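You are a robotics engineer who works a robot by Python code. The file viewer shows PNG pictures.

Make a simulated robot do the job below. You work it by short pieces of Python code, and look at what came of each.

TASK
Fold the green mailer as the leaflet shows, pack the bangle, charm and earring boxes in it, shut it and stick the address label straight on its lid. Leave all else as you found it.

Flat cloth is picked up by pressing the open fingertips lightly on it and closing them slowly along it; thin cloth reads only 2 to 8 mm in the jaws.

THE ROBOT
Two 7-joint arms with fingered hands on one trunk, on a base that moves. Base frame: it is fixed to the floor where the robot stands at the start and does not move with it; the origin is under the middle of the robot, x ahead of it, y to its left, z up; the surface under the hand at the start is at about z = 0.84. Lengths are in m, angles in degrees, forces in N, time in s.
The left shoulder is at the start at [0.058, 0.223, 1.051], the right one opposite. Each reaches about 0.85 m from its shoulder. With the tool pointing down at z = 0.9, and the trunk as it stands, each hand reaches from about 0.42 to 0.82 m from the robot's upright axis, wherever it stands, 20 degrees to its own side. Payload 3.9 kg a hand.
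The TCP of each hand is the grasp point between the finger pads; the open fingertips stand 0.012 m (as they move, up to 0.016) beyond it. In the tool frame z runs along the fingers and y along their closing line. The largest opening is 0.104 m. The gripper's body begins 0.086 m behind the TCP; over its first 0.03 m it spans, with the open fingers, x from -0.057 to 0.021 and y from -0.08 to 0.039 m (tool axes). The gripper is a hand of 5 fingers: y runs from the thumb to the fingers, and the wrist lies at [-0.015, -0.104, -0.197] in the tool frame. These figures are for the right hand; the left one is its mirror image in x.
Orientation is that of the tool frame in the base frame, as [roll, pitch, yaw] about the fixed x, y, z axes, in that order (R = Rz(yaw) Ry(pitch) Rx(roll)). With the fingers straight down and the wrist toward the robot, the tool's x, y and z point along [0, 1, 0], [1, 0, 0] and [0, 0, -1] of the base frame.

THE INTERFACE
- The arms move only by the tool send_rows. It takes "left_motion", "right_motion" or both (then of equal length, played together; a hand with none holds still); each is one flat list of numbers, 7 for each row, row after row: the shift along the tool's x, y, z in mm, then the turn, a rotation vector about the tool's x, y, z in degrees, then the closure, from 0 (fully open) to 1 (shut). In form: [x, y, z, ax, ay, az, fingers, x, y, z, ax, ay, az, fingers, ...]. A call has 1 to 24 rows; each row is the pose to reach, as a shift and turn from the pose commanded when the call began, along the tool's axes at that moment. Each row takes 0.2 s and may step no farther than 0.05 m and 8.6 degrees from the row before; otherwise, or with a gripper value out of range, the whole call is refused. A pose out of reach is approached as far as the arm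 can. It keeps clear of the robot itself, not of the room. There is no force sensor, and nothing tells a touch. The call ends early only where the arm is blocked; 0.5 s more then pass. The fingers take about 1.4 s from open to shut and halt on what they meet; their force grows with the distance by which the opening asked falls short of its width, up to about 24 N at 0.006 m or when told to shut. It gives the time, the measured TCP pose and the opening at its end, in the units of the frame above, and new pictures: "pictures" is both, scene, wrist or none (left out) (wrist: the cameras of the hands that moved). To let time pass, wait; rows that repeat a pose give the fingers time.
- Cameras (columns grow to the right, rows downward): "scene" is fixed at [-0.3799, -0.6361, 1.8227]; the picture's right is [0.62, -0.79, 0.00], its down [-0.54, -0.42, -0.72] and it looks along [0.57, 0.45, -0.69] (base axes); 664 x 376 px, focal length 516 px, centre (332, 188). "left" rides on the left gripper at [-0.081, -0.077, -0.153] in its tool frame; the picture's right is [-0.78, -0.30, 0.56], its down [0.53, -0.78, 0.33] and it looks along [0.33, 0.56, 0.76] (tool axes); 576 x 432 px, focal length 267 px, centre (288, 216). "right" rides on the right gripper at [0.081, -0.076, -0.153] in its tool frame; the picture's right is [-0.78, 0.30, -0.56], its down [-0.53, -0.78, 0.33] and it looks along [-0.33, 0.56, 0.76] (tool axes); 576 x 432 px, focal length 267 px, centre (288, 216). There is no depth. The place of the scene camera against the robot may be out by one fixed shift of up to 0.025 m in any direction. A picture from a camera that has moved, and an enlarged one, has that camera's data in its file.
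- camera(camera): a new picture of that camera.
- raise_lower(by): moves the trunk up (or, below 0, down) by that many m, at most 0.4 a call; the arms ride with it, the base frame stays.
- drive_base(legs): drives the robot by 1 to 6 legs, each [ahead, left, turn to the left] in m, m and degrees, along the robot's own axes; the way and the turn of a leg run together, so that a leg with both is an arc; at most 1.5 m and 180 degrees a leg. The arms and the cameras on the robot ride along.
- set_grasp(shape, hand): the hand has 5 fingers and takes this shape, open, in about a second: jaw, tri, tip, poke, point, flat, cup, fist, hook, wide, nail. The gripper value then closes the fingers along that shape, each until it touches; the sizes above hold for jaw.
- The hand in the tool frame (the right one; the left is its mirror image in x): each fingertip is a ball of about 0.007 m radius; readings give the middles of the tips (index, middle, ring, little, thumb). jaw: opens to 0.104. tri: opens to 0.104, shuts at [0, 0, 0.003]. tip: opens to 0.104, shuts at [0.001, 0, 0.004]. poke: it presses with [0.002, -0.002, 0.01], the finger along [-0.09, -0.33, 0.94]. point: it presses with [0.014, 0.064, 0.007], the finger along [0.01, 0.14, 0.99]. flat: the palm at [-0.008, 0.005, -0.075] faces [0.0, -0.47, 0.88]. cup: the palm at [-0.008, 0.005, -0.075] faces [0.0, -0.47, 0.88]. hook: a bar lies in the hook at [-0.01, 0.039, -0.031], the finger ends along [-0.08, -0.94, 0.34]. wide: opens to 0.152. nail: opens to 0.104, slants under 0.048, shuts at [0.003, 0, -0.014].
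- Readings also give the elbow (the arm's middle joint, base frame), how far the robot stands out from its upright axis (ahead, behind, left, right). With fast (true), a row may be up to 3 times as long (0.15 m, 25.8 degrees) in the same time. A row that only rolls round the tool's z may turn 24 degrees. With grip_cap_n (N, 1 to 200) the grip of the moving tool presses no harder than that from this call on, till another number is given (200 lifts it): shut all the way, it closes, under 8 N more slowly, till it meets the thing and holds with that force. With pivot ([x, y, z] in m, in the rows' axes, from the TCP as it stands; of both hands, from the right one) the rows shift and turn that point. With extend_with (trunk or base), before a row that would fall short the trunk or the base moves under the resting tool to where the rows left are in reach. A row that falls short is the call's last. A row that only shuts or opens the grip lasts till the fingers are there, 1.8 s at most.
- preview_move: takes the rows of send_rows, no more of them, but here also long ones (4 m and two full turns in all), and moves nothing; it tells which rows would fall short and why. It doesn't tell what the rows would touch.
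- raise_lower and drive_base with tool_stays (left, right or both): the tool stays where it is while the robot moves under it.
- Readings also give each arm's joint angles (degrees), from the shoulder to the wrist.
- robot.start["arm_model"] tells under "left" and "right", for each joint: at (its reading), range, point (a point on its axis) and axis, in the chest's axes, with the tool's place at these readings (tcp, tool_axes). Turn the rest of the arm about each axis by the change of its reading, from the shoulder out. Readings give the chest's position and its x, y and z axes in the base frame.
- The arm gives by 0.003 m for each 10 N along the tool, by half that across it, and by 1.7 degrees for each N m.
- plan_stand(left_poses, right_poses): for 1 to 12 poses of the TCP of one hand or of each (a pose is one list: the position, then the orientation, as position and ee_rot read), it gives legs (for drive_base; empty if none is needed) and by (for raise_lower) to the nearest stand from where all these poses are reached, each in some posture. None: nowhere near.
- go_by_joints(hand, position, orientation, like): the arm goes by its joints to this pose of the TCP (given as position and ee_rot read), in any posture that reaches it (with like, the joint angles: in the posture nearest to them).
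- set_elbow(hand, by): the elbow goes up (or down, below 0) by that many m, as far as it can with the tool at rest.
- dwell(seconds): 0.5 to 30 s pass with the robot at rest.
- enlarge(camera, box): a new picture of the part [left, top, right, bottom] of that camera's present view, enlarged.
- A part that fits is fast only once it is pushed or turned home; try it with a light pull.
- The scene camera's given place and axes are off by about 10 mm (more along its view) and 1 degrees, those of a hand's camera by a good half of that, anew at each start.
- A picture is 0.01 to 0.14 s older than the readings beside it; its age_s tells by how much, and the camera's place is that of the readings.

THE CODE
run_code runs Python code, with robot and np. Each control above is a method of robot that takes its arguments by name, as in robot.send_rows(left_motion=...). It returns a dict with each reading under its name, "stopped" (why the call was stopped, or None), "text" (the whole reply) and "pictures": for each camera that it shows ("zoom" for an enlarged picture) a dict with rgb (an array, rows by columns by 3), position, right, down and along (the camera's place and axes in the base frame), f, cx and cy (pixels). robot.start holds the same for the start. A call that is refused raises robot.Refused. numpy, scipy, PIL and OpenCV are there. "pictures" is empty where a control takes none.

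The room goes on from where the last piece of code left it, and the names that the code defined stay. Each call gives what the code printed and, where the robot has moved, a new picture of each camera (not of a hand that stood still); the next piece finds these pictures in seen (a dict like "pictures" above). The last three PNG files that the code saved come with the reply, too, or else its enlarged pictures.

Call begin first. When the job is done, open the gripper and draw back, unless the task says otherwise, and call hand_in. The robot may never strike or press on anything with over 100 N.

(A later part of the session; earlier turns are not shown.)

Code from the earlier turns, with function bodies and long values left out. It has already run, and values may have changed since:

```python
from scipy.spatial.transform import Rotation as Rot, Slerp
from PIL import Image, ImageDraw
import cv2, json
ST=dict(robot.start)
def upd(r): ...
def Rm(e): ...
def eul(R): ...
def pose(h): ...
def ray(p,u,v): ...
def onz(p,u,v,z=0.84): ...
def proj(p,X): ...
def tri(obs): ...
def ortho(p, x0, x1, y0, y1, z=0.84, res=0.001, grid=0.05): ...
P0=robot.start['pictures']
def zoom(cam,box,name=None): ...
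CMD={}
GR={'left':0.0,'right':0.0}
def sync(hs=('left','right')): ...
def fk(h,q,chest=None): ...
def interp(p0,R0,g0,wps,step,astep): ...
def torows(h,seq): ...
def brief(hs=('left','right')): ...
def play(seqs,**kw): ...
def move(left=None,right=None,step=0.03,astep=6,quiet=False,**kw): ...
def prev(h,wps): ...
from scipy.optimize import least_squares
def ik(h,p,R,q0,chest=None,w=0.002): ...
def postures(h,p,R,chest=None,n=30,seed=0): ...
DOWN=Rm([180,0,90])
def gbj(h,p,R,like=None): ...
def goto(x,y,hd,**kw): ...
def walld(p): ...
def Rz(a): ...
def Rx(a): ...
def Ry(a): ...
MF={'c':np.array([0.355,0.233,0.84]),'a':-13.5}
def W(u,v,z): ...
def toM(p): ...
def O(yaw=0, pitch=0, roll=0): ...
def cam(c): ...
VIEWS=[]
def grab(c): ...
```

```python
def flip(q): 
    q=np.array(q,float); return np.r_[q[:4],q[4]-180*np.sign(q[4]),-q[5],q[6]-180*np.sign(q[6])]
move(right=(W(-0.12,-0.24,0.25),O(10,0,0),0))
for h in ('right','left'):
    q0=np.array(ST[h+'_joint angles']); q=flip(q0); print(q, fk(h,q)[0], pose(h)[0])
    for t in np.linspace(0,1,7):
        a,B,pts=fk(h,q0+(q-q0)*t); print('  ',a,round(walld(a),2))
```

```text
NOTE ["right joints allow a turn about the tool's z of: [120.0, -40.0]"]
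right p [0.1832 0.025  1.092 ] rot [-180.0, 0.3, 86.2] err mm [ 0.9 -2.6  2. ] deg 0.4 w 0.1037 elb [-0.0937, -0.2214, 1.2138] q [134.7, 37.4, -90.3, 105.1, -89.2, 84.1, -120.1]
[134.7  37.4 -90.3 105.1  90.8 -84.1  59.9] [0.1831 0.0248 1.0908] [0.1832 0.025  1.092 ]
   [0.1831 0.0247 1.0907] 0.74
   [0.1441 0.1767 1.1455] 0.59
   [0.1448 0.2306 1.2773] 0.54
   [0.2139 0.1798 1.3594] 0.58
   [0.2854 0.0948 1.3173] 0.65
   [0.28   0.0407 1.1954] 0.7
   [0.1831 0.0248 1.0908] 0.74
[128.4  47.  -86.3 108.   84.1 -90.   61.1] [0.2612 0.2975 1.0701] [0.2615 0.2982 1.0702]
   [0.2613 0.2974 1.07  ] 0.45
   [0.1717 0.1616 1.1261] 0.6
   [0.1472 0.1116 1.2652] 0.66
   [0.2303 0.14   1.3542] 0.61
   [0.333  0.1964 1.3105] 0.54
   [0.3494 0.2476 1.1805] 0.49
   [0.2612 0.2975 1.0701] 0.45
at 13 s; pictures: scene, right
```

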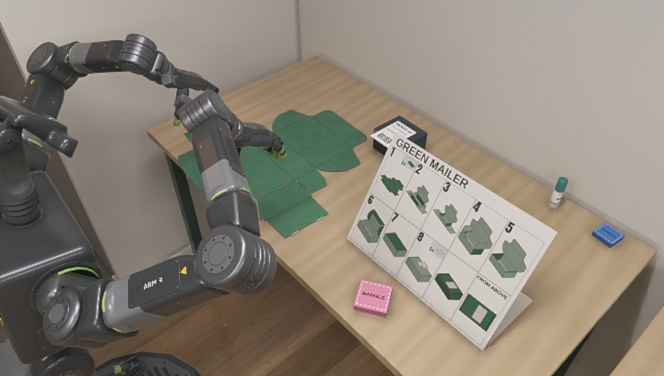

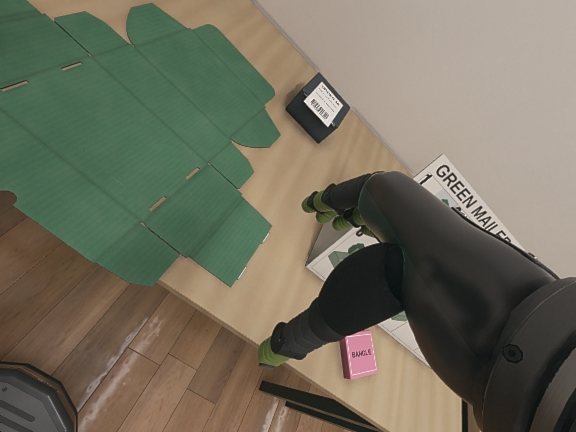

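```python
move(left=(W(-0.02,0.2,0.2),O(15,0,0),0))
grab('left'); grab('right')
try:
    gbj('right',*CMD['right'],like=flip(ST['right_joint angles']))
except robot.Refused as e: print('ref',e)
```

```text
NOTE ["left joints allow a turn about the tool's z of: [30.0, -110.0]"]
left p [0.3804 0.4311 1.0422] rot [-179.9, 0.0, 91.6] err mm [-1.8 -1.   2.2] deg 0.1 w 0.1036 elb [0.0788, 0.6459, 1.1402] q [122.3, 54.9, -90.5, 89.5, -104.7, 84.3, -131.7]
right p [0.182  0.0283 1.0903] rot [-179.8, 0.0, 86.5] err mm [-0.3  0.7  0.3] deg 0.2 w 0.1037 elb [-0.086, -0.2253, 1.2034] q [132.0, 37.2, -86.6, 105.2, 89.5, -86.4, 60.0]
at 21 s; pictures: scene, right, left
```

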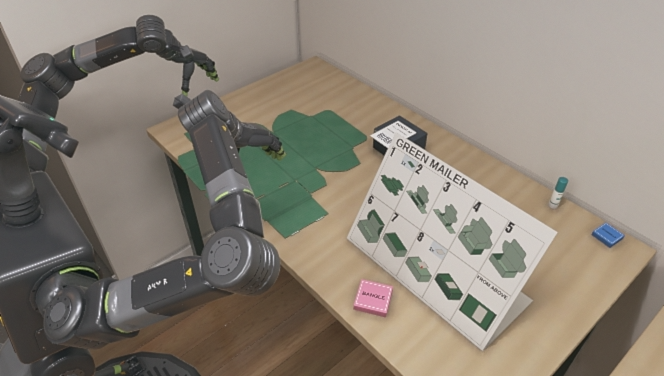

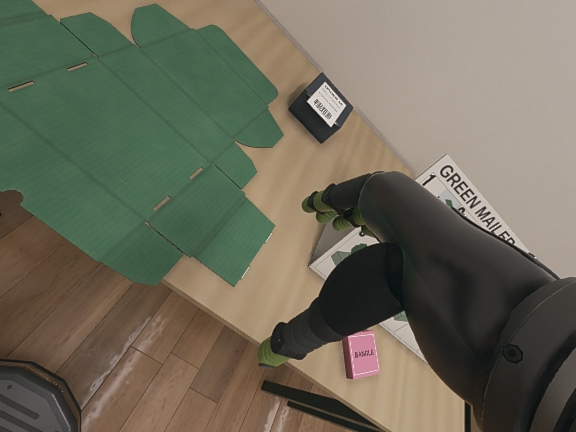

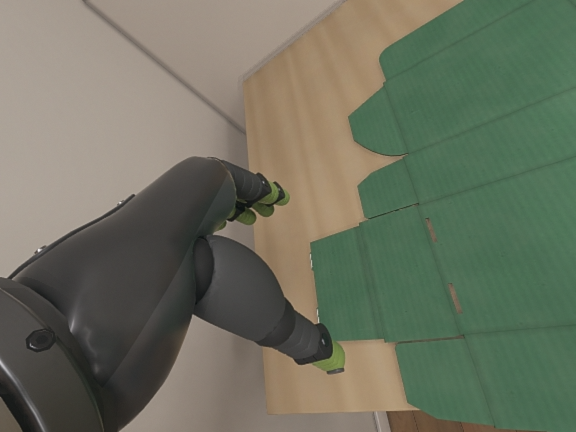

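```python
try:
    gbj('left',*CMD['left'],like=flip(ST['left_joint angles']))
except robot.Refused as e: print('ref',e)
print(walld(ST['left_elbow']))
```

```text
left p [0.3831 0.4322 1.0406] rot [-179.7, 0.0, 91.6] err mm [0.9 0.1 0.6] deg 0.3 w 0.1037 elb [0.082, 0.648, 1.1297] q [120.3, 54.9, -86.1, 89.0, 74.3, -86.5, 47.3]
0.13809514933650013
at 26 s; pictures: scene
```

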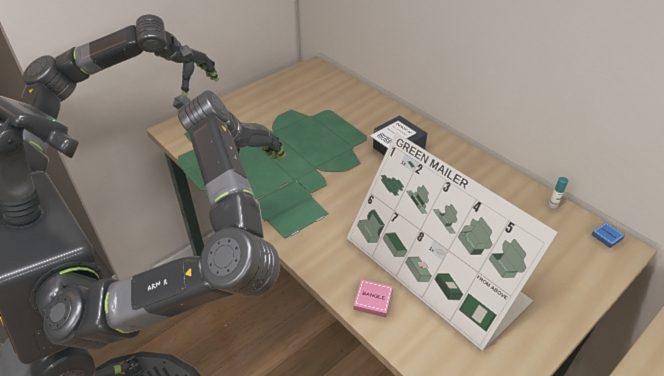

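```python
def brief(hs=('left','right')):
    for h in hs:
        p,R=pose(h); e=Rz(MF['a']).T@(p-CMD[h][0])
        print(h,'M',np.round(toM(p)*1000,1),'err',np.round(e*1000,1),'deg %.1f'%np.degrees(Rot.from_matrix(R.T@CMD[h][1]).magnitude()),'w',ST[h+'_width'],'elbz %.2f'%ST[h+'_elbow'][2],('wall %.3f'%walld(ST['left_elbow']) if h=='left' else ''),'q',np.round(ST[h+'_joint angles']).astype(int).tolist())
_play=play
def play(seqs,**kw):
    n=max(len(s) for s in seqs.values())
    for h in seqs: seqs[h]=seqs[h]+[seqs[h][-1]]*(n-len(seqs[h]))
    for i in range(0,n,24):
        a={h+'_motion':torows(h,s[i:i+24]) for h,s in seqs.items()}
        r=upd(robot.send_rows(**a,**kw))
        for h,s in seqs.items():
            p,R,g=s[min(i+24,n)-1]; CMD[h]=(p.copy(),R.copy()); GR[h]=g
        extra=[l for l in r['text'].split('\n') if not any(l.startswith(k) for k in ('clock','left_','right_','trunk travel','robot x','stands out','chest','at ','left joints allow','right joints allow'))]
        if extra: print('NOTE',extra)
        if r['stopped'] or any('short' in l for l in extra):
            print('STOPPED',r['stopped']); brief(list(seqs)); sync(list(seqs)); return False
    return True
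def settle(t=0.5): upd(robot.dwell(seconds=t))
Lp=[(-0.03,0.17,0.13,O(10,-10,0)),(0.03,0.15,0.2,O(25,-10,-10)),(-0.08,0.15,0.2,O(5,5,-15)),(0.0,0.2,0.27,O(15,-15,10))]
Rp=[(-0.05,-0.18,0.2,O(0,0,0)),(0.0,-0.2,0.14,O(15,-10,0)),(0.04,-0.18,0.22,O(-10,-12,10)),(-0.08,-0.22,0.14,O(25,5,0))]
for a,b in zip(Lp,Rp):
    if not move(left=(W(*a[:3]),a[3],0),right=(W(*b[:3]),b[3],0)): break
    settle(1.0); grab('left'); grab('right')
```

```text
left M [-29.2 171.5 128.5] err [ 0.8  1.5 -1.5] deg 0.3 w 0.1037 elbz 1.11 wall 0.144 q [113, 53, -87, 89, 78, -85, 45]
right M [ -51.3 -181.3  200.7] err [-1.3 -1.3  0.7] deg 0.3 w 0.1038 elbz 1.20  q [126, 23, -93, 92, 81, -84, 70]
left M [ 27.6 151.1 201.7] err [-2.4  1.1  1.7] deg 0.2 w 0.1037 elbz 1.14 wall 0.192 q [116, 42, -83, 70, 79, -89, 56]
right M [   0.2 -198.5  142.3] err [0.2 1.5 2.3] deg 0.2 w 0.1038 elbz 1.15  q [116, 22, -91, 75, 87, -78, 40]
left M [-81.3 152.2 202.2] err [-1.3  2.2  2.2] deg 0.4 w 0.1037 elbz 1.10 wall 0.092 q [112, 69, -77, 109, 82, -74, 52]
right M [  40.1 -179.3  220.9] err [0.1 0.7 0.9] deg 0.5 w 0.1038 elbz 1.18  q [120, 11, -89, 52, 88, -85, 56]
left M [ -1.3 200.  271.1] err [-1.3  0.   1.1] deg 0.2 w 0.1037 elbz 1.19 wall 0.234 q [124, 34, -85, 53, 76, -104, 25]
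right M [ -79.2 -218.3  139.4] err [ 0.8  1.7 -0.6] deg 0.1 w 0.1038 elbz 1.13  q [115, 40, -90, 110, 74, -67, 51]
at 38 s; pictures: scene, right, left
```

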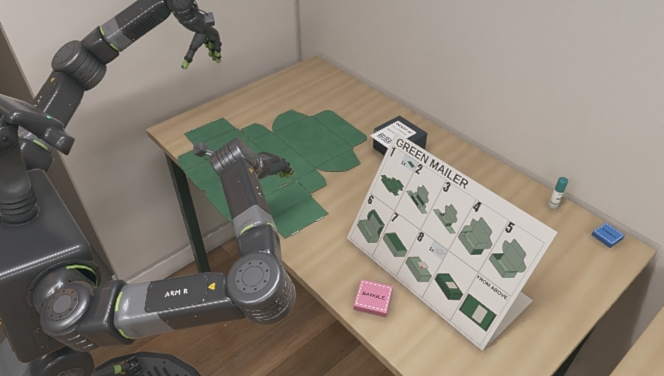

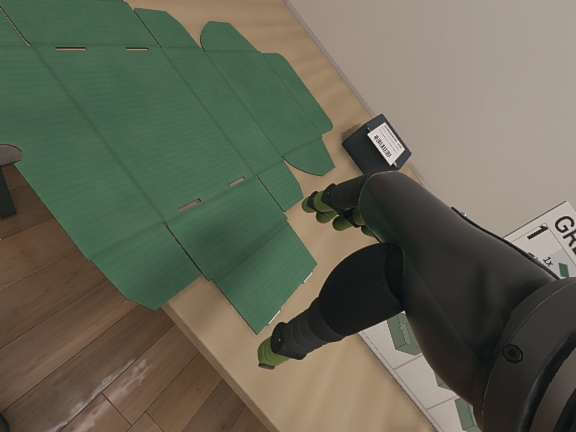

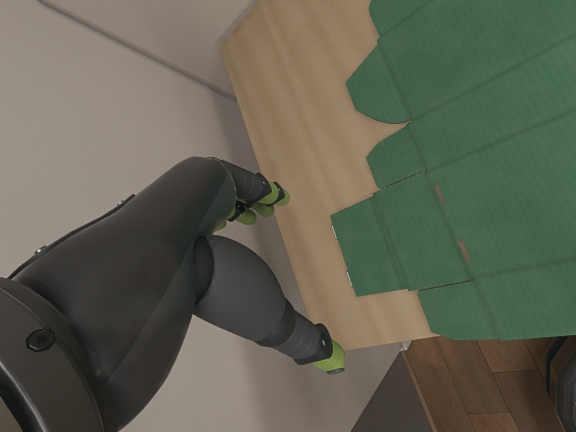

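```python
from scipy import ndimage as ndi
VIEWS+= [('left',P0['left']),('right',P0['right'])]
CAL={'left':np.zeros(6),'right':np.zeros(6),'scene':np.zeros(6)}
def fix(c,p,d=None):
    d=CAL[c] if d is None else d
    B=np.array([p['right'],p['down'],p['along']],float).T
    U,_,Vt=np.linalg.svd(B); B=U@Vt
    q=dict(p); q['position']=np.array(p['position'])+B@d[:3]/1000
    B=B@Rot.from_rotvec(np.radians(d[3:])).as_matrix()
    q['right'],q['down'],q['along']=B.T; return q
def green(rgb):
    a=rgb.astype(np.float32); return (a[...,1]-a[...,0])/(a.sum(-1)+30)
def projs(p,X):
    d=X-p['position']; w=d@p['along']
    return p['cx']+p['f']*(d@p['right'])/w, p['cy']+p['f']*(d@p['down'])/w, w
hm={}
for c in ('left','right'):
    st=np.stack([p['rgb'].astype(np.float32) for k,p in VIEWS if k==c]); 
    m=(st.mean((0,3))<62)|(st.std(0).mean(-1)<5)&(st.mean((0,3))<130)
    poly=np.zeros((432,576),np.uint8)
    pts=np.array([[576,260],[450,190],[380,160],[290,190],[295,290],[245,350],[270,378],[420,335],[470,432],[576,432]])
    if c=='left': pts[:,0]=576-pts[:,0]
    cv2.fillPoly(poly,[pts],1); hm[c]=ndi.binary_dilation(poly>0,iterations=6)
data=[]
for c,p in VIEWS:
    if c=='scene': continue
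    g=green(p['rgb']); m=(g>0.035).astype(np.float32); 
    sd=ndi.distance_transform_edt(m)-ndi.distance_transform_edt(1-m); sd=np.where(sd>0,sd-0.5,sd+0.5)
    sd=ndi.gaussian_filter(sd,0.7)
    cs,_=cv2.findContours(m.astype(np.uint8),cv2.RETR_LIST,cv2.CHAIN_APPROX_NONE)
    E=np.concatenate([k[:,0,:] for k in cs if len(k)>25])[::3]
    E=E[(~hm[c][E[:,1],E[:,0]])&(E[:,0]>3)&(E[:,0]<572)&(E[:,1]>3)&(E[:,1]<428)]
    gy,gx=np.gradient(sd); n=np.c_[gx[E[:,1],E[:,0]],gy[E[:,1],E[:,0]]]; nn=np.linalg.norm(n,axis=1); k=nn>0.6
    E2=E[k]+0.5-(n[k]/nn[k,None]**2)*sd[E[k,1],E[k,0]][:,None]
    data.append((c,p,sd,E2))
def onzs(p,E,z):
    d=p['along']+np.outer((E[:,0]-p['cx'])/p['f'],p['right'])+np.outer((E[:,1]-p['cy'])/p['f'],p['down'])
    return p['position']+d*((z-p['position'][2])/d[:,2])[:,None]
def resid(x,sel=None):
    D={'left':x[:6],'right':x[6:12]}; z=x[12]/1000+0.84
    ps=[fix(c,p,D[c]) for c,p,_,_ in data]; out=[];S=[];k=0
    for i,(c,p,sd,E) in enumerate(data):
        X=onzs(ps[i],E,z)
        for j,(c2,p2,sd2,_) in enumerate(data):
            if i==j: continue
            u,v,w=projs(ps[j],X)
            if sel is None:
                ok=(u>6)&(u<570)&(v>6)&(v<426)&(w>0); ok[ok]=~hm[c2][v[ok].astype(int),u[ok].astype(int)]
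                val=ndi.map_coordinates(sd2,[v-0.5,u-0.5],order=1,mode='nearest'); ok&=np.abs(val)<10; S.append(ok)
            else: ok=sel[k]
            out.append(ndi.map_coordinates(sd2,[v[ok]-0.5,u[ok]-0.5],order=1,mode='nearest')); k+=1
    out=np.concatenate(out)
    return (out,S) if sel is None else np.r_[out,x[:12]/np.array([5,5,5,.5,.5,.5]*2)*8]
x=np.zeros(13)
for it in range(2):
    r0,sel=resid(x); print(len(r0),np.median(np.abs(r0)))
    s=least_squares(lambda y:resid(y,sel),x,loss='soft_l1',f_scale=1.0,diff_step=None,max_nfev=15,x_scale=np.array([1,1,1,.1,.1,.1]*2+[1])); x=s.x
    print(x,np.median(np.abs(s.fun)))
```

```text
30121 1.3970906234321143
[ -3.9949   3.3147   0.3556   0.0772  -0.1968   0.0842  -5.6066   0.7744 -15.0582   0.5754   0.1085  -0.0212   4.6348] 0.4273076760045076
30962 0.4302538103962139
[ -3.7977   3.3447   0.2423   0.0857  -0.2016   0.0758  -5.3652   0.8626 -15.0557   0.5738   0.0992  -0.021    4.6835] 0.429997596301246
at 38 s; pictures: none, as the robot has not moved
```

```python
CAL['left']=x[:6].copy(); CAL['right']=x[6:12].copy(); ZT=0.84+x[12]/1000
def C(c): return fix(c,cam(c))
def ZC(c,box): return fix(c,zoom(c,box))
def tips(h):
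    p,R=pose(h); return p+np.array(ST[h+'_fingertips'])@R.T
ims=[]
for h in ('left','right'):
    z=zoom(h,[200,170,400,390] if h=='right' else [176,170,376,390]); I=Image.fromarray(z['rgb']); D=ImageDraw.Draw(I)
    for pp,col in ((z,'red'),(fix(h,z),'cyan')):
        for t in tips(h):
            u,v=proj(pp,t); rr=pp['f']*0.007/((t-pp['position'])@pp['along']); D.ellipse([u-rr,v-rr,u+rr,v+rr],outline=col)
    ims.append(np.array(I))
Image.fromarray(np.hstack(ims)).save('t.png')
def orthoM(ps,u0,u1,v0,v1,z=0.0,res=0.0005,grid=0.02,masks=None):
    us=np.arange(u1,u0,-res); vs=np.arange(v1,v0,-res); U,V=np.meshgrid(us,vs,indexing='ij')
    X=MF['c']+np.stack([U,V,np.full_like(U,z)],-1)@Rz(MF['a']).T
    acc=np.zeros(U.shape+(3,),np.float32); ws=np.zeros(U.shape,np.float32)
    for i,p in enumerate(ps):
        u,v,w=projs(p,X); Hh,Ww=p['rgb'].shape[:2]
        ok=(w>0.01)&(u>1)&(u<Ww-1)&(v>1)&(v<Hh-1)
        u=np.where(ok,u,0).astype(np.float32);v=np.where(ok,v,0).astype(np.float32)
        if masks is not None and masks[i] is not None: ok&=~masks[i][v.astype(int),u.astype(int)]
        im=cv2.remap(np.ascontiguousarray(p['rgb']),u-0.5,v-0.5,cv2.INTER_CUBIC).astype(np.float32)
        wt=ok*(p['f']/np.maximum(w,0.01)/1000)**6; acc+=im*wt[...,None]; ws+=wt
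    I=Image.fromarray(np.clip(acc/np.maximum(ws,1e-20)[...,None],0,255).astype(np.uint8)); D=ImageDraw.Draw(I,'RGBA')
    if grid:
        for a in np.arange(np.ceil(u0/grid)*grid,u1,grid):
            r=(u1-a)/res; D.line([(0,r),(I.width,r)],fill=(255,255,0,45)); D.text((2,r),'%d'%round(a*1000),fill=(255,255,0,255))
        for a in np.arange(np.ceil(v0/grid)*grid,v1,grid):
            c=(v1-a)/res; D.line([(c,0),(c,I.height)],fill=(255,255,0,45)); D.text((c+1,2),'%d'%round(a*1000),fill=(255,255,0,255))
    return I
orthoM([fix(c,p) for c,p,_,_ in data],-0.2,0.42,-0.34,0.34,z=ZT-0.84,masks=[hm[c] for c,_,_,_ in data]).save('o1.png')
```

```text
at 38 s; pictures: t.png, o1.png
```

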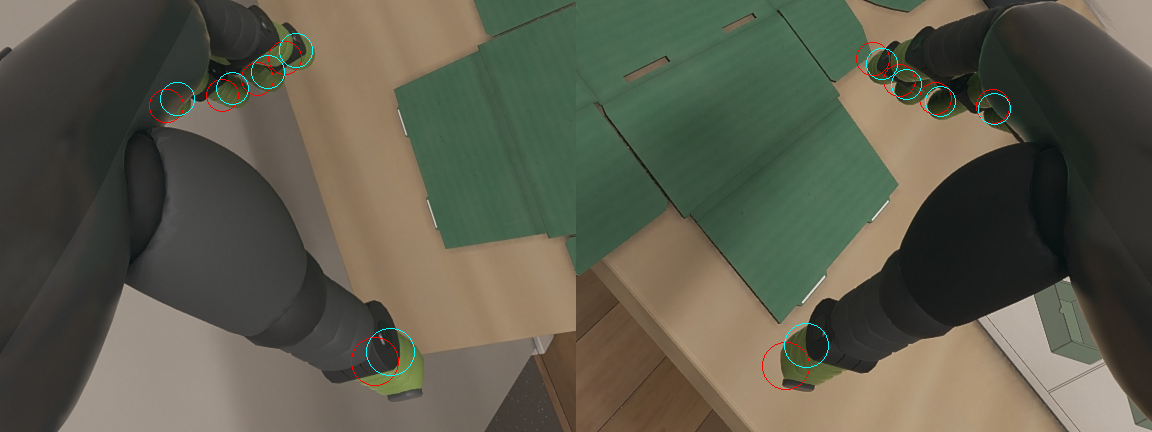

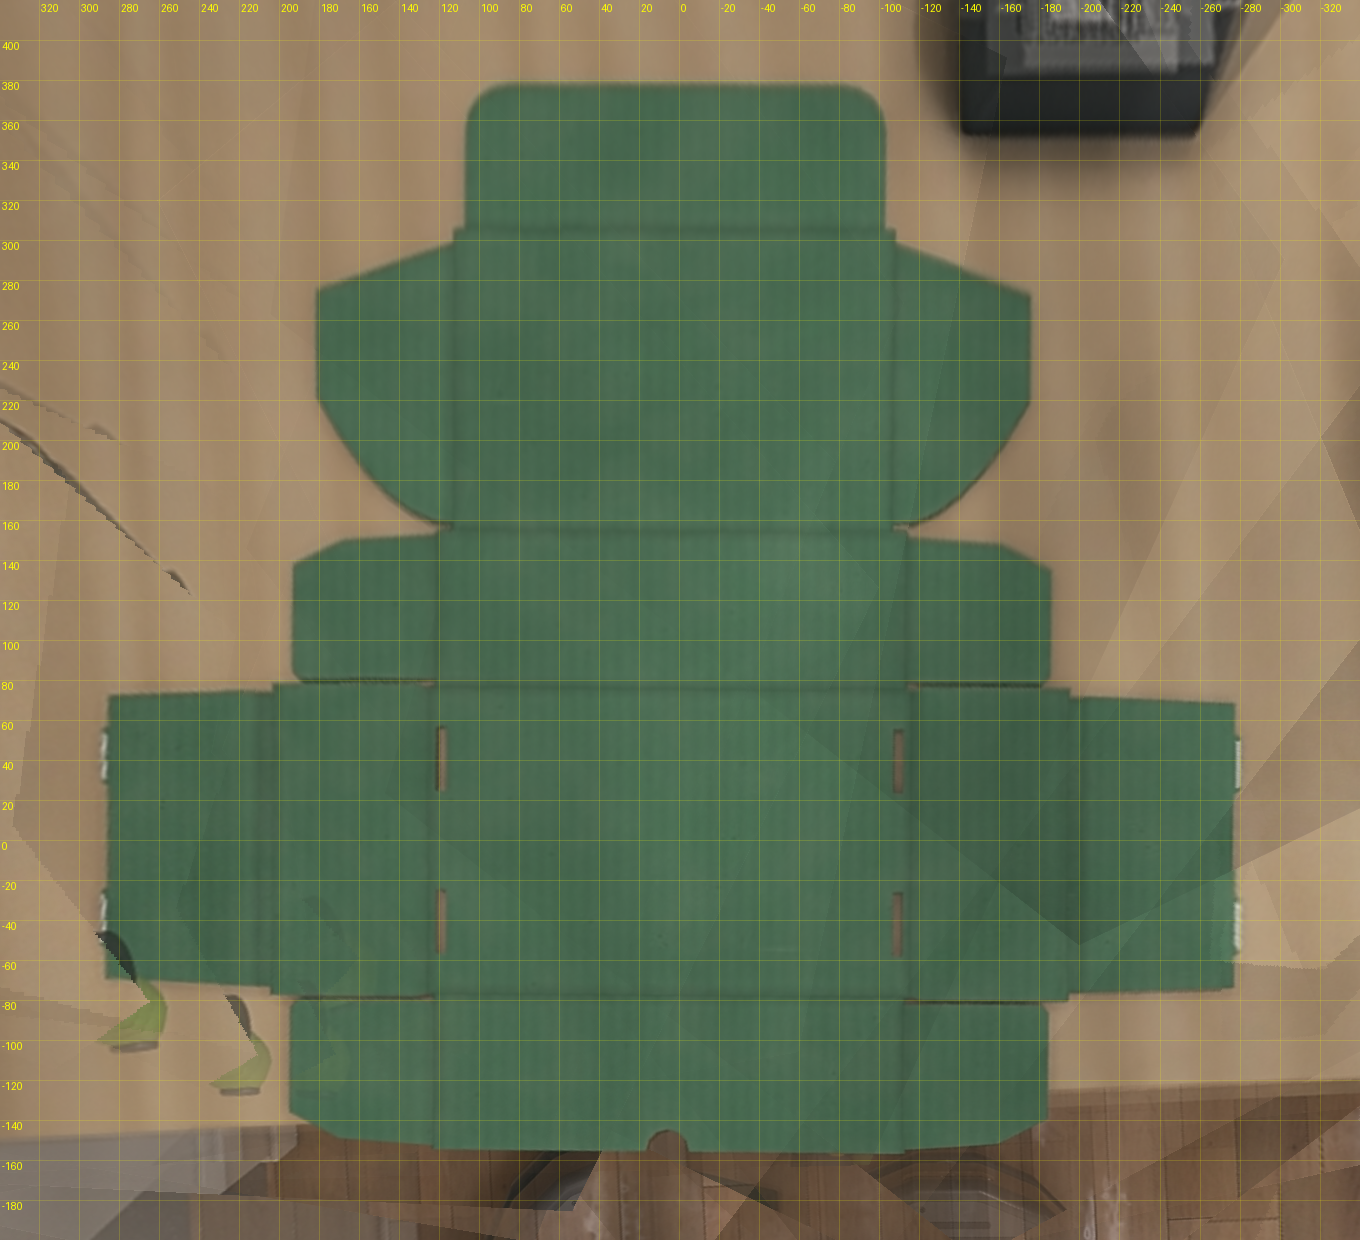

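```python
# re-centre the mailer frame on the blank
MF['c']=W(-0.001,0.0053,0); MF['a']=-13.9; MF['c'][2]=ZT-0.0015
def arc(cx,cy,r,a0,a1,n=5): return [(cx+r*np.cos(np.radians(a)),cy+r*np.sin(np.radians(a))) for a in np.linspace(a0,a1,n)]
def mir(P): return [(u,-v) for u,v in P]
PAN={} # name:(parent, hinge point, hinge axis, outline) in flat mm
PAN['base']=(None,None,None,[(-77,-121),(77,-121),(77,121),(-77,121)])
PAN['F']=('base',(-77,0),(0,1),[(-77,-117.5),(-77,117.5),(-154.5,117.5),(-154.5,10),(-145,0),(-154.5,-10),(-154.5,-117.5)])
PAN['B']=('base',(77,0),(0,-1),[(77,-117.5),(77,117.5),(156,117.5),(156,-117.5)])
PAN['lid']=('B',(156,0),(0,-1),[(156,-110),(156,110),(306,110),(306,-110)])
PAN['tuck']=('lid',(306,0),(0,-1),[(306,-105),(306,105)]+arc(355,80,25,90,0)+arc(355,-80,25,0,-90))
for sname,sg in (('L',1),('R',-1)):
    f=(lambda P:P) if sg>0 else mir
    PAN['eF'+sname]=('F',(0,sg*117.5),(sg,0),f([(-79,117.5),(-79,186),(-83,190),(-137,190),(-149,166),(-152,117.5)]))
    PAN['eB'+sname]=('B',(0,sg*117.5),(sg,0),f([(80,117.5),(80,186),(84,190),(138,190),(150,166),(153,117.5)]))
    PAN['S'+sname]=('base',(0,sg*121),(sg,0),f([(-78,121),(78,121),(78,199),(-78,199)]))
    PAN['T'+sname]=('S'+sname,(0,sg*199),(sg,0),f([(-75,199),(75,199),(75,207),(-75,207)]))
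    PAN['I'+sname]=('T'+sname,(0,sg*207),(sg,0),f([(-74,207),(74,207),(71,282),(-71,282)]))
    PAN['D'+sname]=('lid',(0,sg*110),(sg,0),f([(158,110),(160,122),(168,138),(188,158),(220,178.5),(275,178.5),(299,110)]))
ANG={k:0.0 for k in PAN}
def panT(ang):
    T={}
    for k,(par,hp,ax,ol) in PAN.items():
        if par is None: T[k]=np.eye(4); continue
        R=Rot.from_rotvec(np.r_[ax,0]*np.radians(ang.get(k,0))).as_matrix(); p=np.r_[hp,0]/1000
        A=np.eye(4);A[:3,:3]=R;A[:3,3]=p-R@p; T[k]=T[par]@A
    return T
def PP(k,u,v,z=0,ang=None):
    return (panT(ang or ANG)[k]@np.array([u/1000,v/1000,z/1000,1]))[:3]
def overlay(p,ang=None,name=None,col=(255,0,255,255),scale=1,only=None):
    T=panT(ang or ANG); I=Image.fromarray(p['rgb'])
    if scale!=1: I=I.resize((int(I.width*scale),int(I.height*scale)),Image.BICUBIC)
    D=ImageDraw.Draw(I,'RGBA')
    for k,(par,hp,ax,ol) in PAN.items():
        if only and k not in only: continue
        X=np.array([W(*(T[k]@np.array([u/1000,v/1000,0.0015,1]))[:3]) for u,v in ol+ol[:1]])
        u,v,w=projs(p,X)
        for i in range(len(u)-1):
            if w[i]>0.02 and w[i+1]>0.02: D.line([(u[i]*scale,v[i]*scale),(u[i+1]*scale,v[i+1]*scale)],fill=col)
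    if name: I.save(name)
    return I
move(left=(W(-0.12,0.17,0.25),O(10,0,0),0),right=(W(-0.2,-0.3,0.16),O(10,0,0),0))
zs=zoom('scene',[160,90,390,250])
overlay(zs,name='t.png',scale=2)
overlay(C('right'),name='t2.png',scale=2)
```

```text
left M [-122.8  168.3  249.2] err [-2.8 -1.7 -0.8] deg 0.2 w 0.1037 elbz 1.14 wall 0.113 q [126, 62, -79, 106, 82, -97, 51]
right M [-197.5 -299.9  158.7] err [ 2.5  0.1 -1.3] deg 0.1 w 0.1038 elbz 1.15  q [126, 54, -87, 133, 84, -84, 71]
at 39 s; pictures: scene, right, left, t.png, t2.png
```

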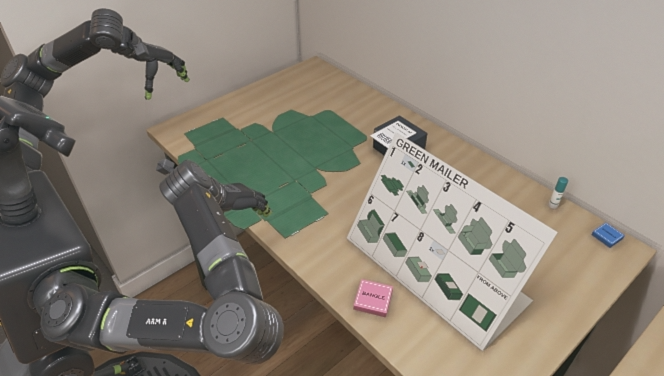

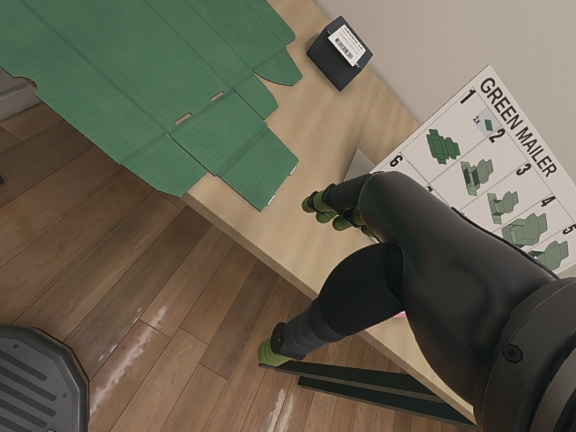

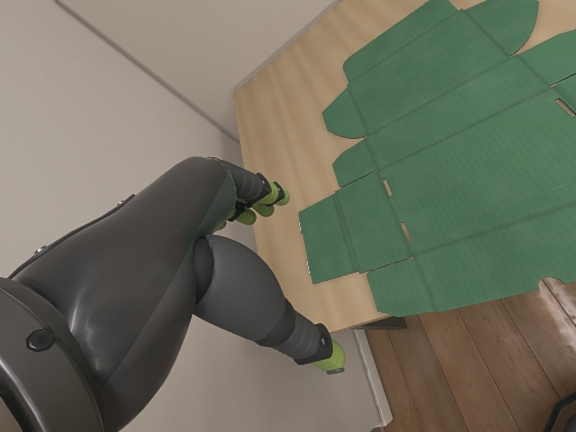

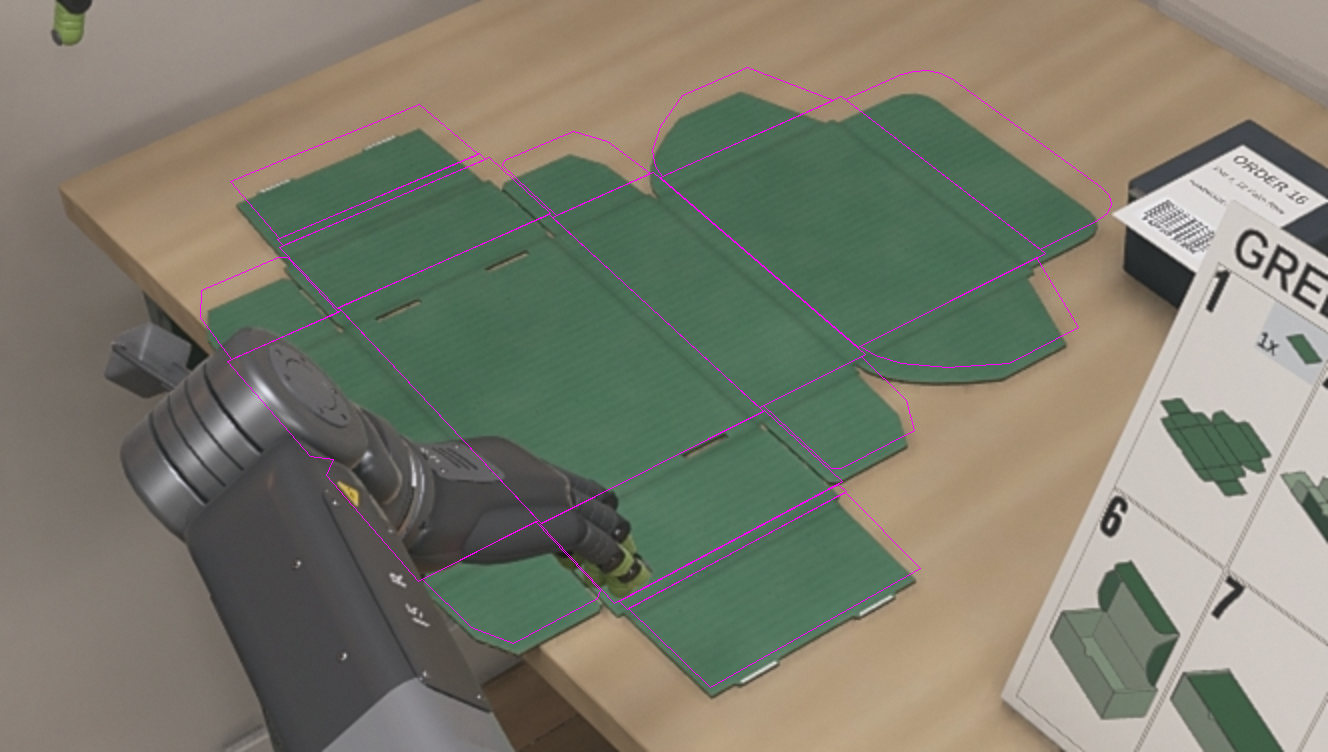

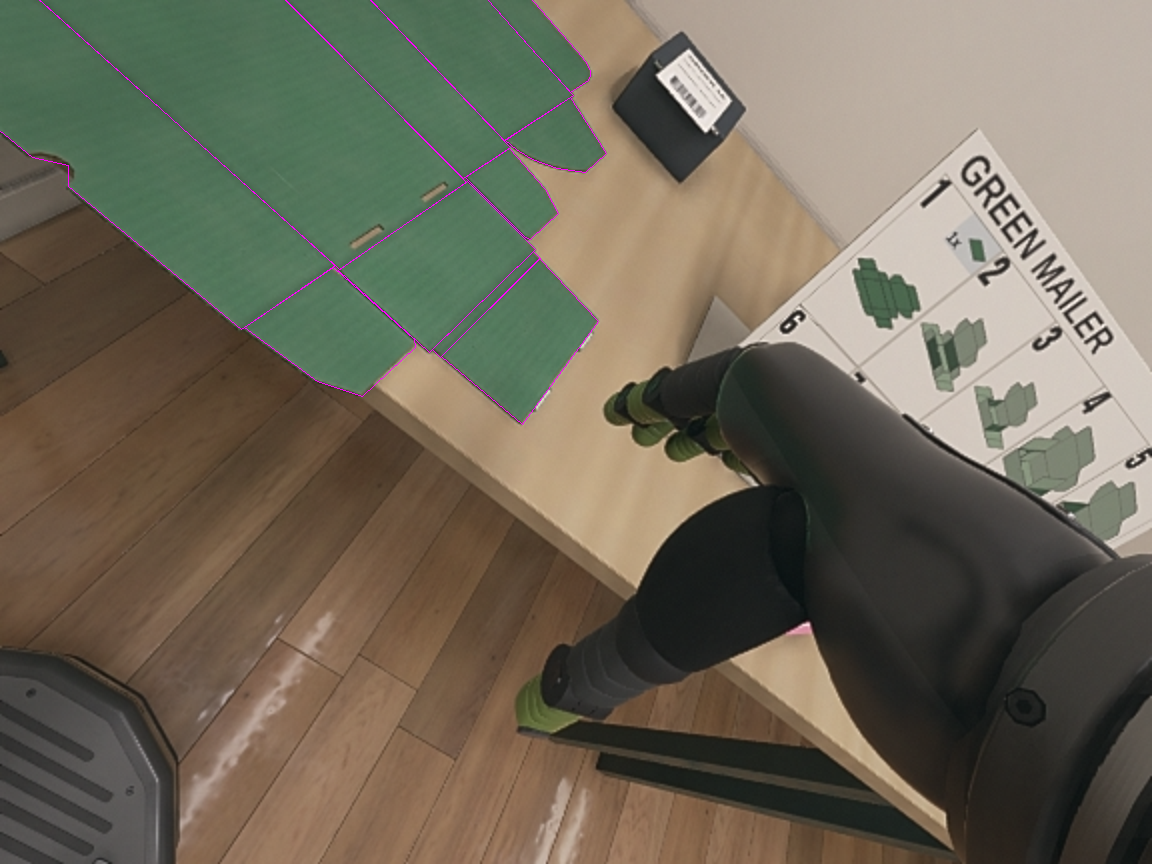

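```python
cor=[((71,282),(419,130)),((-71,282),(236,206)),((71,-282),(915,581)),((-71,-282),(712,695)),((275,178.5),(741,93)),((275,-178.5),(1066,345)),((138,-190),(906,445)),((-137,-190),(519,652)),((306,110),(834,120)),((306,-110),(1035,270))]
def f(d):
    p=fix('scene',zs,d)
    return np.r_[np.concatenate([proj(p,W(a[0]/1000,a[1]/1000,0.0015))-np.array(b)/2 for a,b in cor])/0.8,d/np.array([15,15,25,1,1,1])]
s=least_squares(f,np.zeros(6)); CAL['scene']=s.x; print(s.x,np.round(s.fun,1))
def drawtips(p,I,hs=('left','right'),scale=1,col='cyan'):
    D=ImageDraw.Draw(I)
    for h in hs:
        for t in tips(h):
            w=(t-p['position'])@p['along']
            if w<0.02: continue
            u,v=proj(p,t)*scale; rr=scale*p['f']*0.007/w; D.ellipse([u-rr,v-rr,u+rr,v+rr],outline=col)
    return I
z=ZC('scene',[80,15,240,115]); drawtips(z,Image.fromarray(z['rgb']).resize((1328,int(z['rgb'].shape[0]*1328/z['rgb'].shape[1])),Image.BICUBIC),scale=1328/z['rgb'].shape[1]).save('t.png')
z=ZC('scene',[160,90,390,250]); drawtips(z,overlay(z,scale=2),scale=2).save('t2.png')
```

```text
[ -5.8319   5.7391 -35.9024   0.5456   0.3928   0.2998] [ 0.5 -0.2  0.1 -0.2  0.1 -1.1 -0.6  0.3  0.2 -0.3  0.2 -0.6  1.2 -0.3 -0.3  1.  -0.7  0.1 -0.8  1.3 -0.4  0.4 -1.4  0.5  0.4  0.3]
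at 39 s; pictures: t.png, t2.png
```

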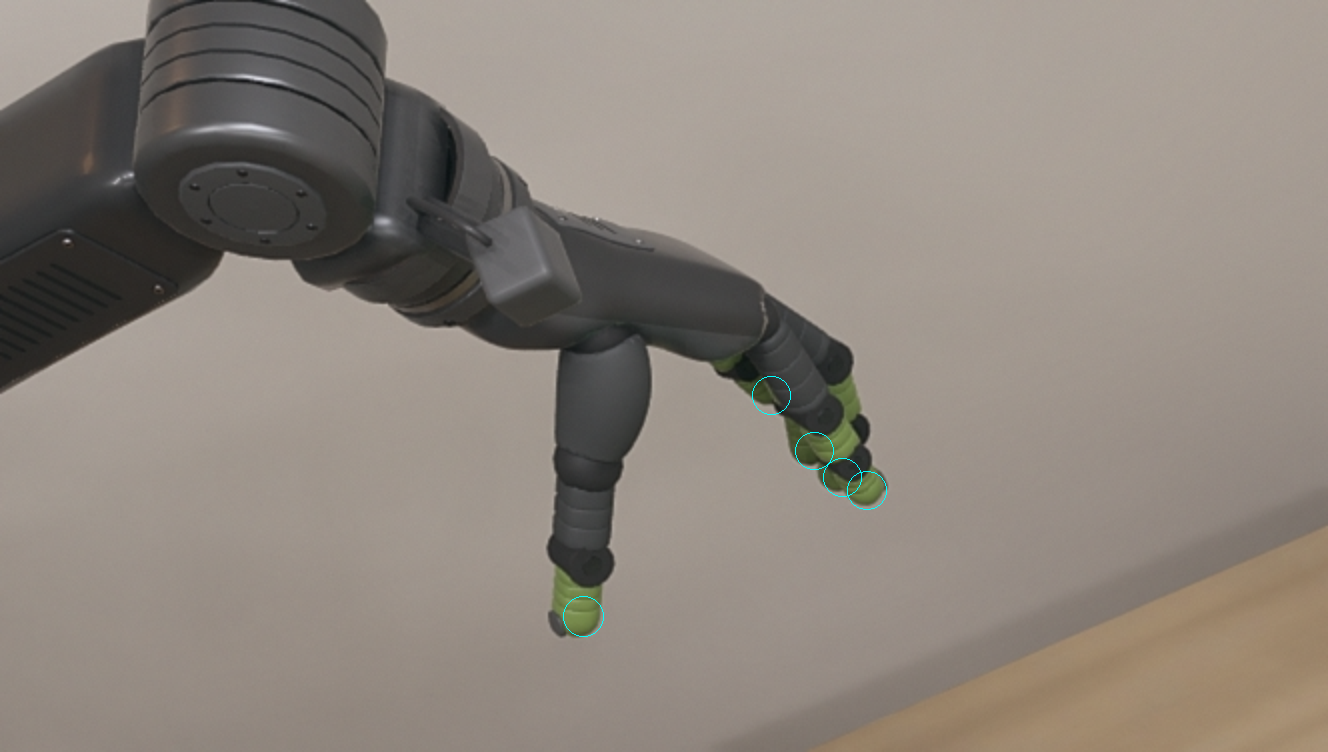

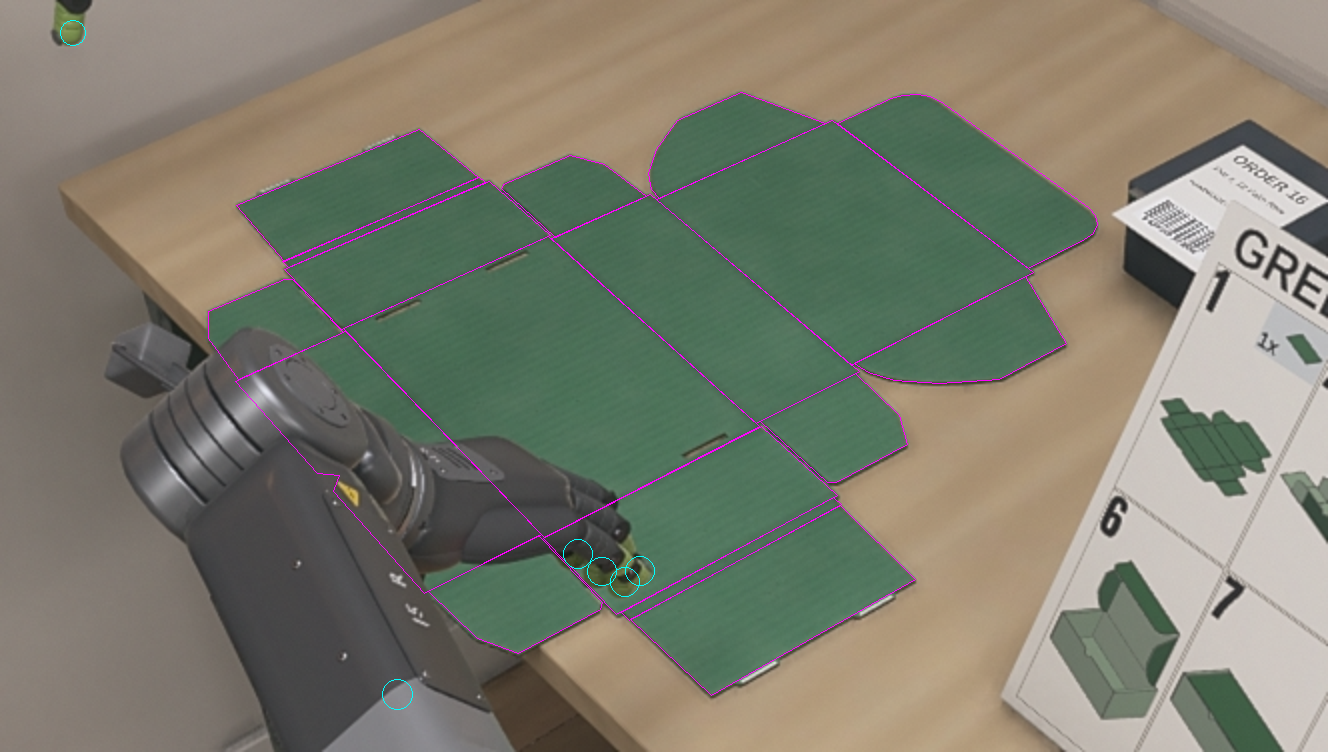

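```python
move(left=(W(-0.08,0.08,0.27),O(0,0,-15),0))
SH={}; tiles=[]
def shape(h,s):
    r=upd(robot.set_grasp(shape=s,hand=h)); GR[h]=0.0
    if r['stopped']: print('STOPPED',r['stopped'])
def grip(h,g,**kw): return move(**{h:(CMD[h][0],None,g)},quiet=True,**kw)
uv=proj(C('scene'),pose('left')[0]); box=[uv[0]-50,uv[1]-55,uv[0]+45,uv[1]+20]
for s,gs in (('jaw',[0.5,1]),('point',[0,1]),('poke',[0]),('flat',[0,0.5]),('fist',[0]),('hook',[0,1]),('nail',[0,0.6,1]),('wide',[0]),('tip',[0,1])):
    shape('left',s)
    for g in gs:
        if g>0: grip('left',g)
        settle(0.5)
        SH[(s,g)]=np.array(ST['left_fingertips']); print(s,g,ST['left_width'],np.round(SH[(s,g)]*1000).astype(int).tolist())
        z=ZC('scene',box); I=Image.fromarray(z['rgb']).resize((400,316)); ImageDraw.Draw(I).text((5,300),'%s %.1f'%(s,g),fill='red'); tiles.append(np.array(I))
Image.fromarray(np.vstack([np.hstack(tiles[i:i+4]) for i in range(0,16,4)])).save('t.png')
shape('left','jaw')
```

```text
left M [-81.   80.2 268.5] err [-1.   0.2 -1.5] deg 0.3 w 0.1037 elbz 1.14 wall 0.140 q [120, 54, -73, 97, 90, -86, 50]
jaw 0.5 0.0518 [[-6, 33, 4], [11, 33, 4], [27, 34, 0], [43, 36, -12], [0, -34, 2]]
jaw 1 0.0 [[-6, 4, 4], [10, 2, 3], [27, 4, 1], [42, 6, -12], [1, 0, 0]]
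point 0 0.0959 [[-14, 63, 0], [9, -7, -57], [25, -10, -63], [37, -9, -67], [-19, 31, -28]]
point 1 0.0959 [[-14, 63, 0], [10, -8, -56], [25, -10, -63], [37, -9, -67], [-19, 31, -28]]
poke 0 0.0 [[-2, 2, 3], [8, -5, -47], [25, -7, -55], [38, -8, -61], [-6, -2, -41]]
flat 0 0.0 [[-13, 96, -24], [11, 106, -19], [32, 97, -24], [56, 75, -37], [-39, 57, -47]]
flat 0.5 0.0 [[-12, 96, -25], [11, 106, -19], [33, 98, -24], [56, 75, -37], [-39, 57, -47]]
fist 0 0.0 [[-6, -6, -57], [8, -7, -57], [24, -9, -63], [38, -10, -67], [-20, 18, -19]]
hook 0 0.0402 [[-8, 33, -18], [10, 37, -10], [28, 31, -15], [46, 23, -31], [-49, 48, -42]]
hook 1 0.0004 [[-8, 3, -58], [10, 3, -57], [27, 2, -59], [44, -2, -64], [-40, 52, -43]]
nail 0 0.0966 [[0, 57, 3], [9, -3, -47], [25, -6, -56], [36, -8, -62], [-1, -59, 2]]
nail 0.6 0.0413 [[-1, 29, -14], [9, -4, -47], [25, -6, -56], [37, -8, -63], [0, -29, -14]]
nail 1 0.0 [[-4, 3, -14], [8, -4, -52], [25, -8, -60], [36, -8, -65], [-1, -6, -16]]
wide 0 0.1511 [[-6, 83, -14], [10, 82, -14], [28, 85, -17], [46, 77, -36], [0, -83, -15]]
tip 0 0.0933 [[0, 59, 2], [9, -4, -47], [25, -8, -54], [38, -8, -62], [0, -60, 1]]
tip 1 0.0001 [[-2, 3, 4], [9, -4, -47], [25, -8, -56], [38, -8, -62], [0, -9, 4]]
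at 86 s; pictures: scene, left, t.png
```

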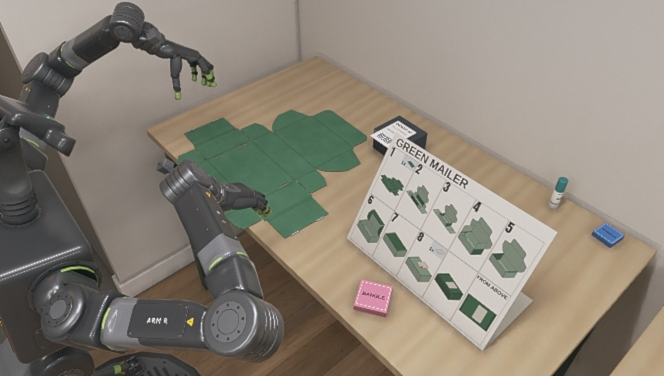

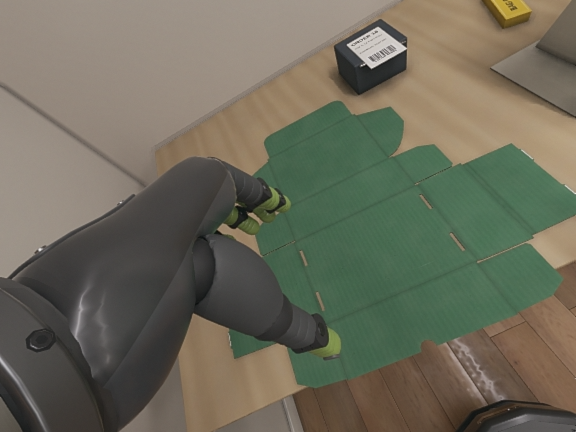

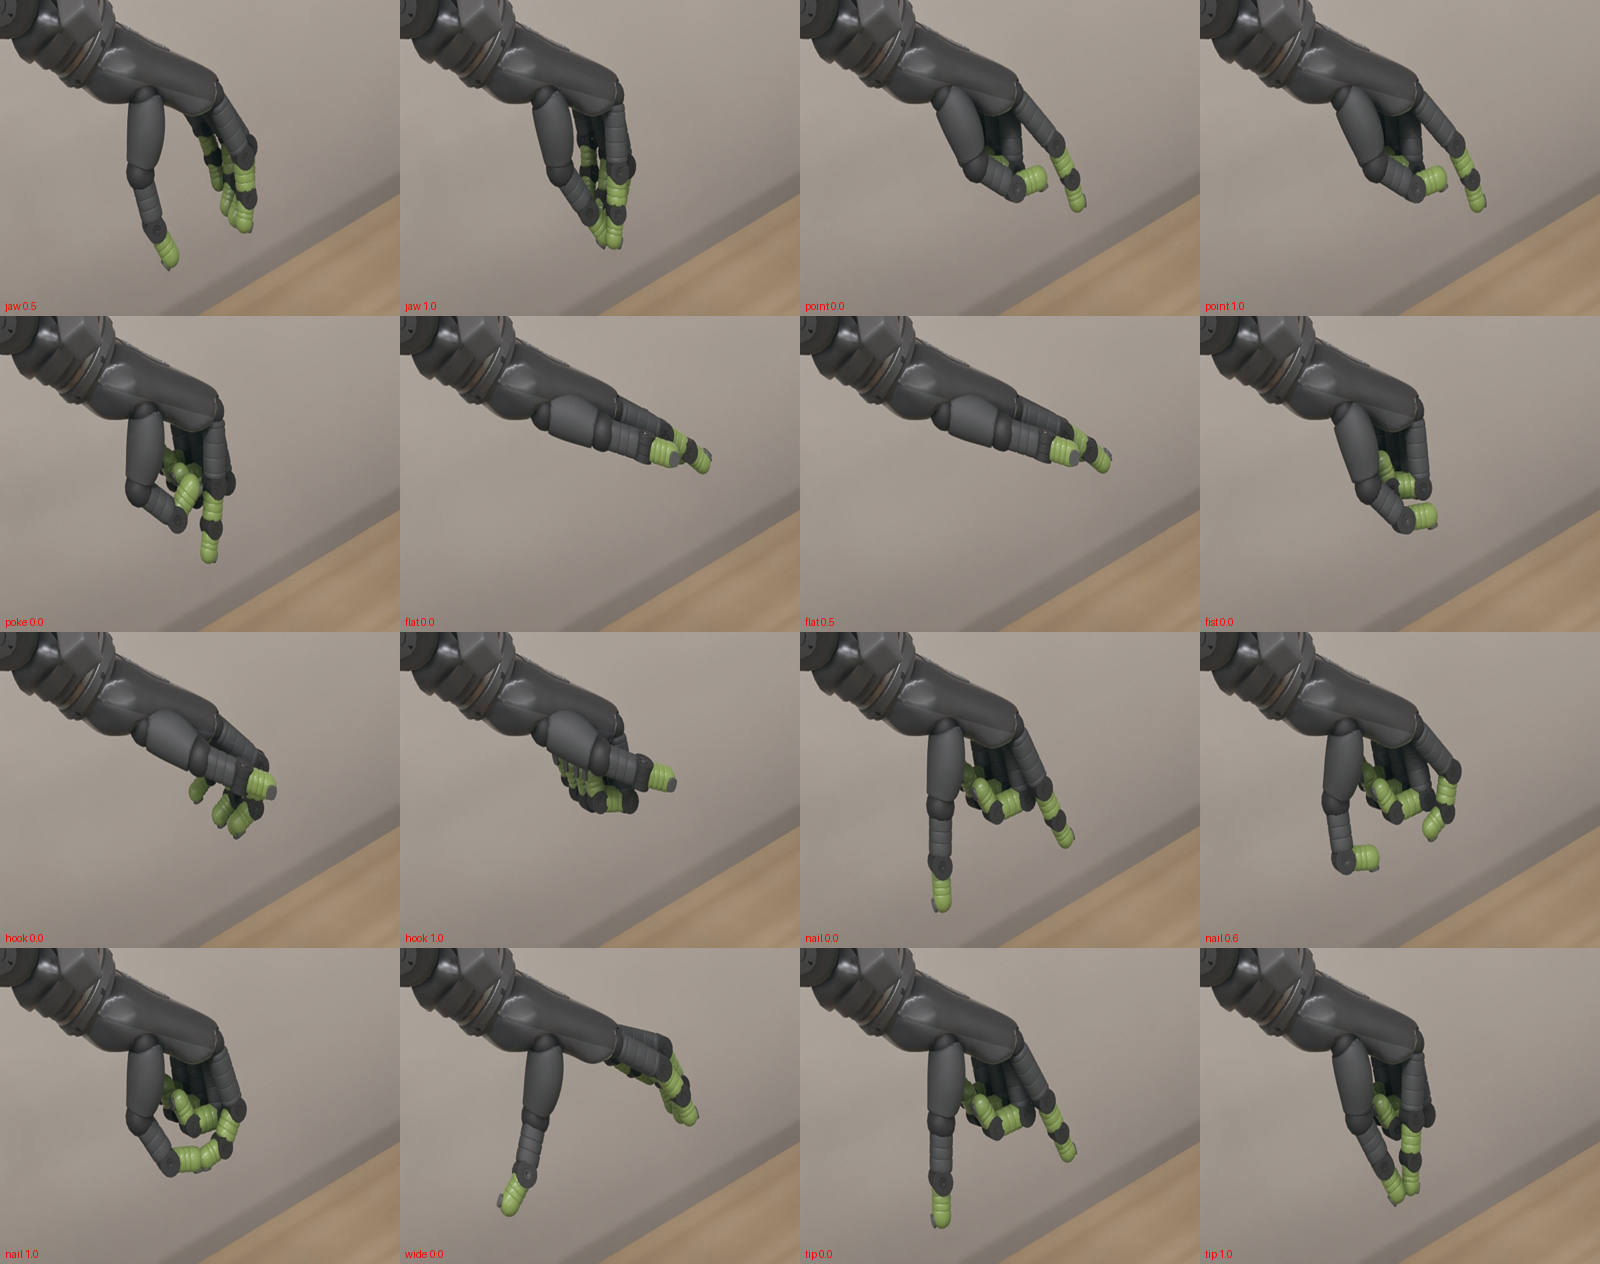

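```python
pL,RL=pose('left'); k=z['rgb'].shape[1]/400; print(z['rgb'].shape)
def bp(px,py,x):
    o,d=ray(z,px*k,py*z['rgb'].shape[0]/316); o=RL.T@(o-pL); d=RL.T@d; t=(x/1000-o[0])/d[0]; return np.round((o+d*t)*1000).astype(int).tolist()
for n,pts,xx in [('jaw.5 thumb',[(146,95),(140,177),(155,230),(169,257)],0),('jaw.5 idx',[(217,97),(243,150),(247,198),(244,224)],-6),
 ('jaw1 th',[(165,173),(189,214),(200,238)],0),('jaw1 idx',[(221,172),(217,215),(214,240)],-6),
 ('tip0 th',[(140,171),(141,234),(140,270)],0),('tip0 idx',[(246,155),(259,178),(268,205)],-3),
 ('nail.6 th',[(133,170),(144,228),(170,226)],0),('nail.6 idx',[(250,137),(246,182),(232,197)],-3),
 ('poke th',[(138,173),(176,205),(188,170)],-3),('poke idx',[(215,170),(211,212),(209,238)],-3),
 ('point th',[(175,170),(214,190),(236,180)],-12),('point idx',[(258,143),(271,178),(277,202)],-12),
 ('wide th',[(135,170),(126,225),(111,256)],0),('wide idx',[(263,125),(280,150),(290,170)],-6),
 ('palm',[(70,45),(120,65),(200,90),(112,102),(210,68),(120,25)],0)]:
    print(n,[bp(a,b,xx) for a,b in pts])
```

```text
(376, 664, 3)
jaw.5 thumb [[0, -26, -96], [0, -46, -53], [0, -44, -18], [0, -38, 1]]
jaw.5 idx [[-6, 31, -78], [-6, 43, -41], [-6, 38, -12], [-6, 30, 3]]
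jaw1 th [[0, -25, -48], [0, -13, -18], [0, -8, 0]]
jaw1 idx [[-6, 20, -34], [-6, 9, -11], [-6, 1, 3]]
tip0 th [[0, -45, -56], [0, -56, -20], [0, -64, 0]]
tip0 idx [[-3, 46, -36], [-3, 53, -19], [-3, 56, 0]]
nail.6 th [[0, -50, -58], [0, -53, -23], [0, -31, -16]]
nail.6 idx [[-3, 53, -45], [-3, 41, -20], [-3, 26, -16]]
poke th [[-3, -48, -56], [-3, -23, -28], [-3, -6, -44]]
poke idx [[-3, 16, -36], [-3, 5, -13], [-3, -1, 1]]
point th [[-12, -20, -50], [-12, 9, -28], [-12, 29, -27]]
point idx [[-12, 55, -42], [-12, 60, -18], [-12, 61, -2]]
wide th [[0, -49, -58], [0, -67, -30], [0, -85, -16]]
wide idx [[-6, 65, -49], [-6, 76, -30], [-6, 81, -15]]
palm [[0, -76, -141], [0, -41, -119], [0, 20, -85], [0, -54, -101], [0, 32, -95], [0, -34, -140]]
at 86 s; pictures: none, as the robot has not moved
```

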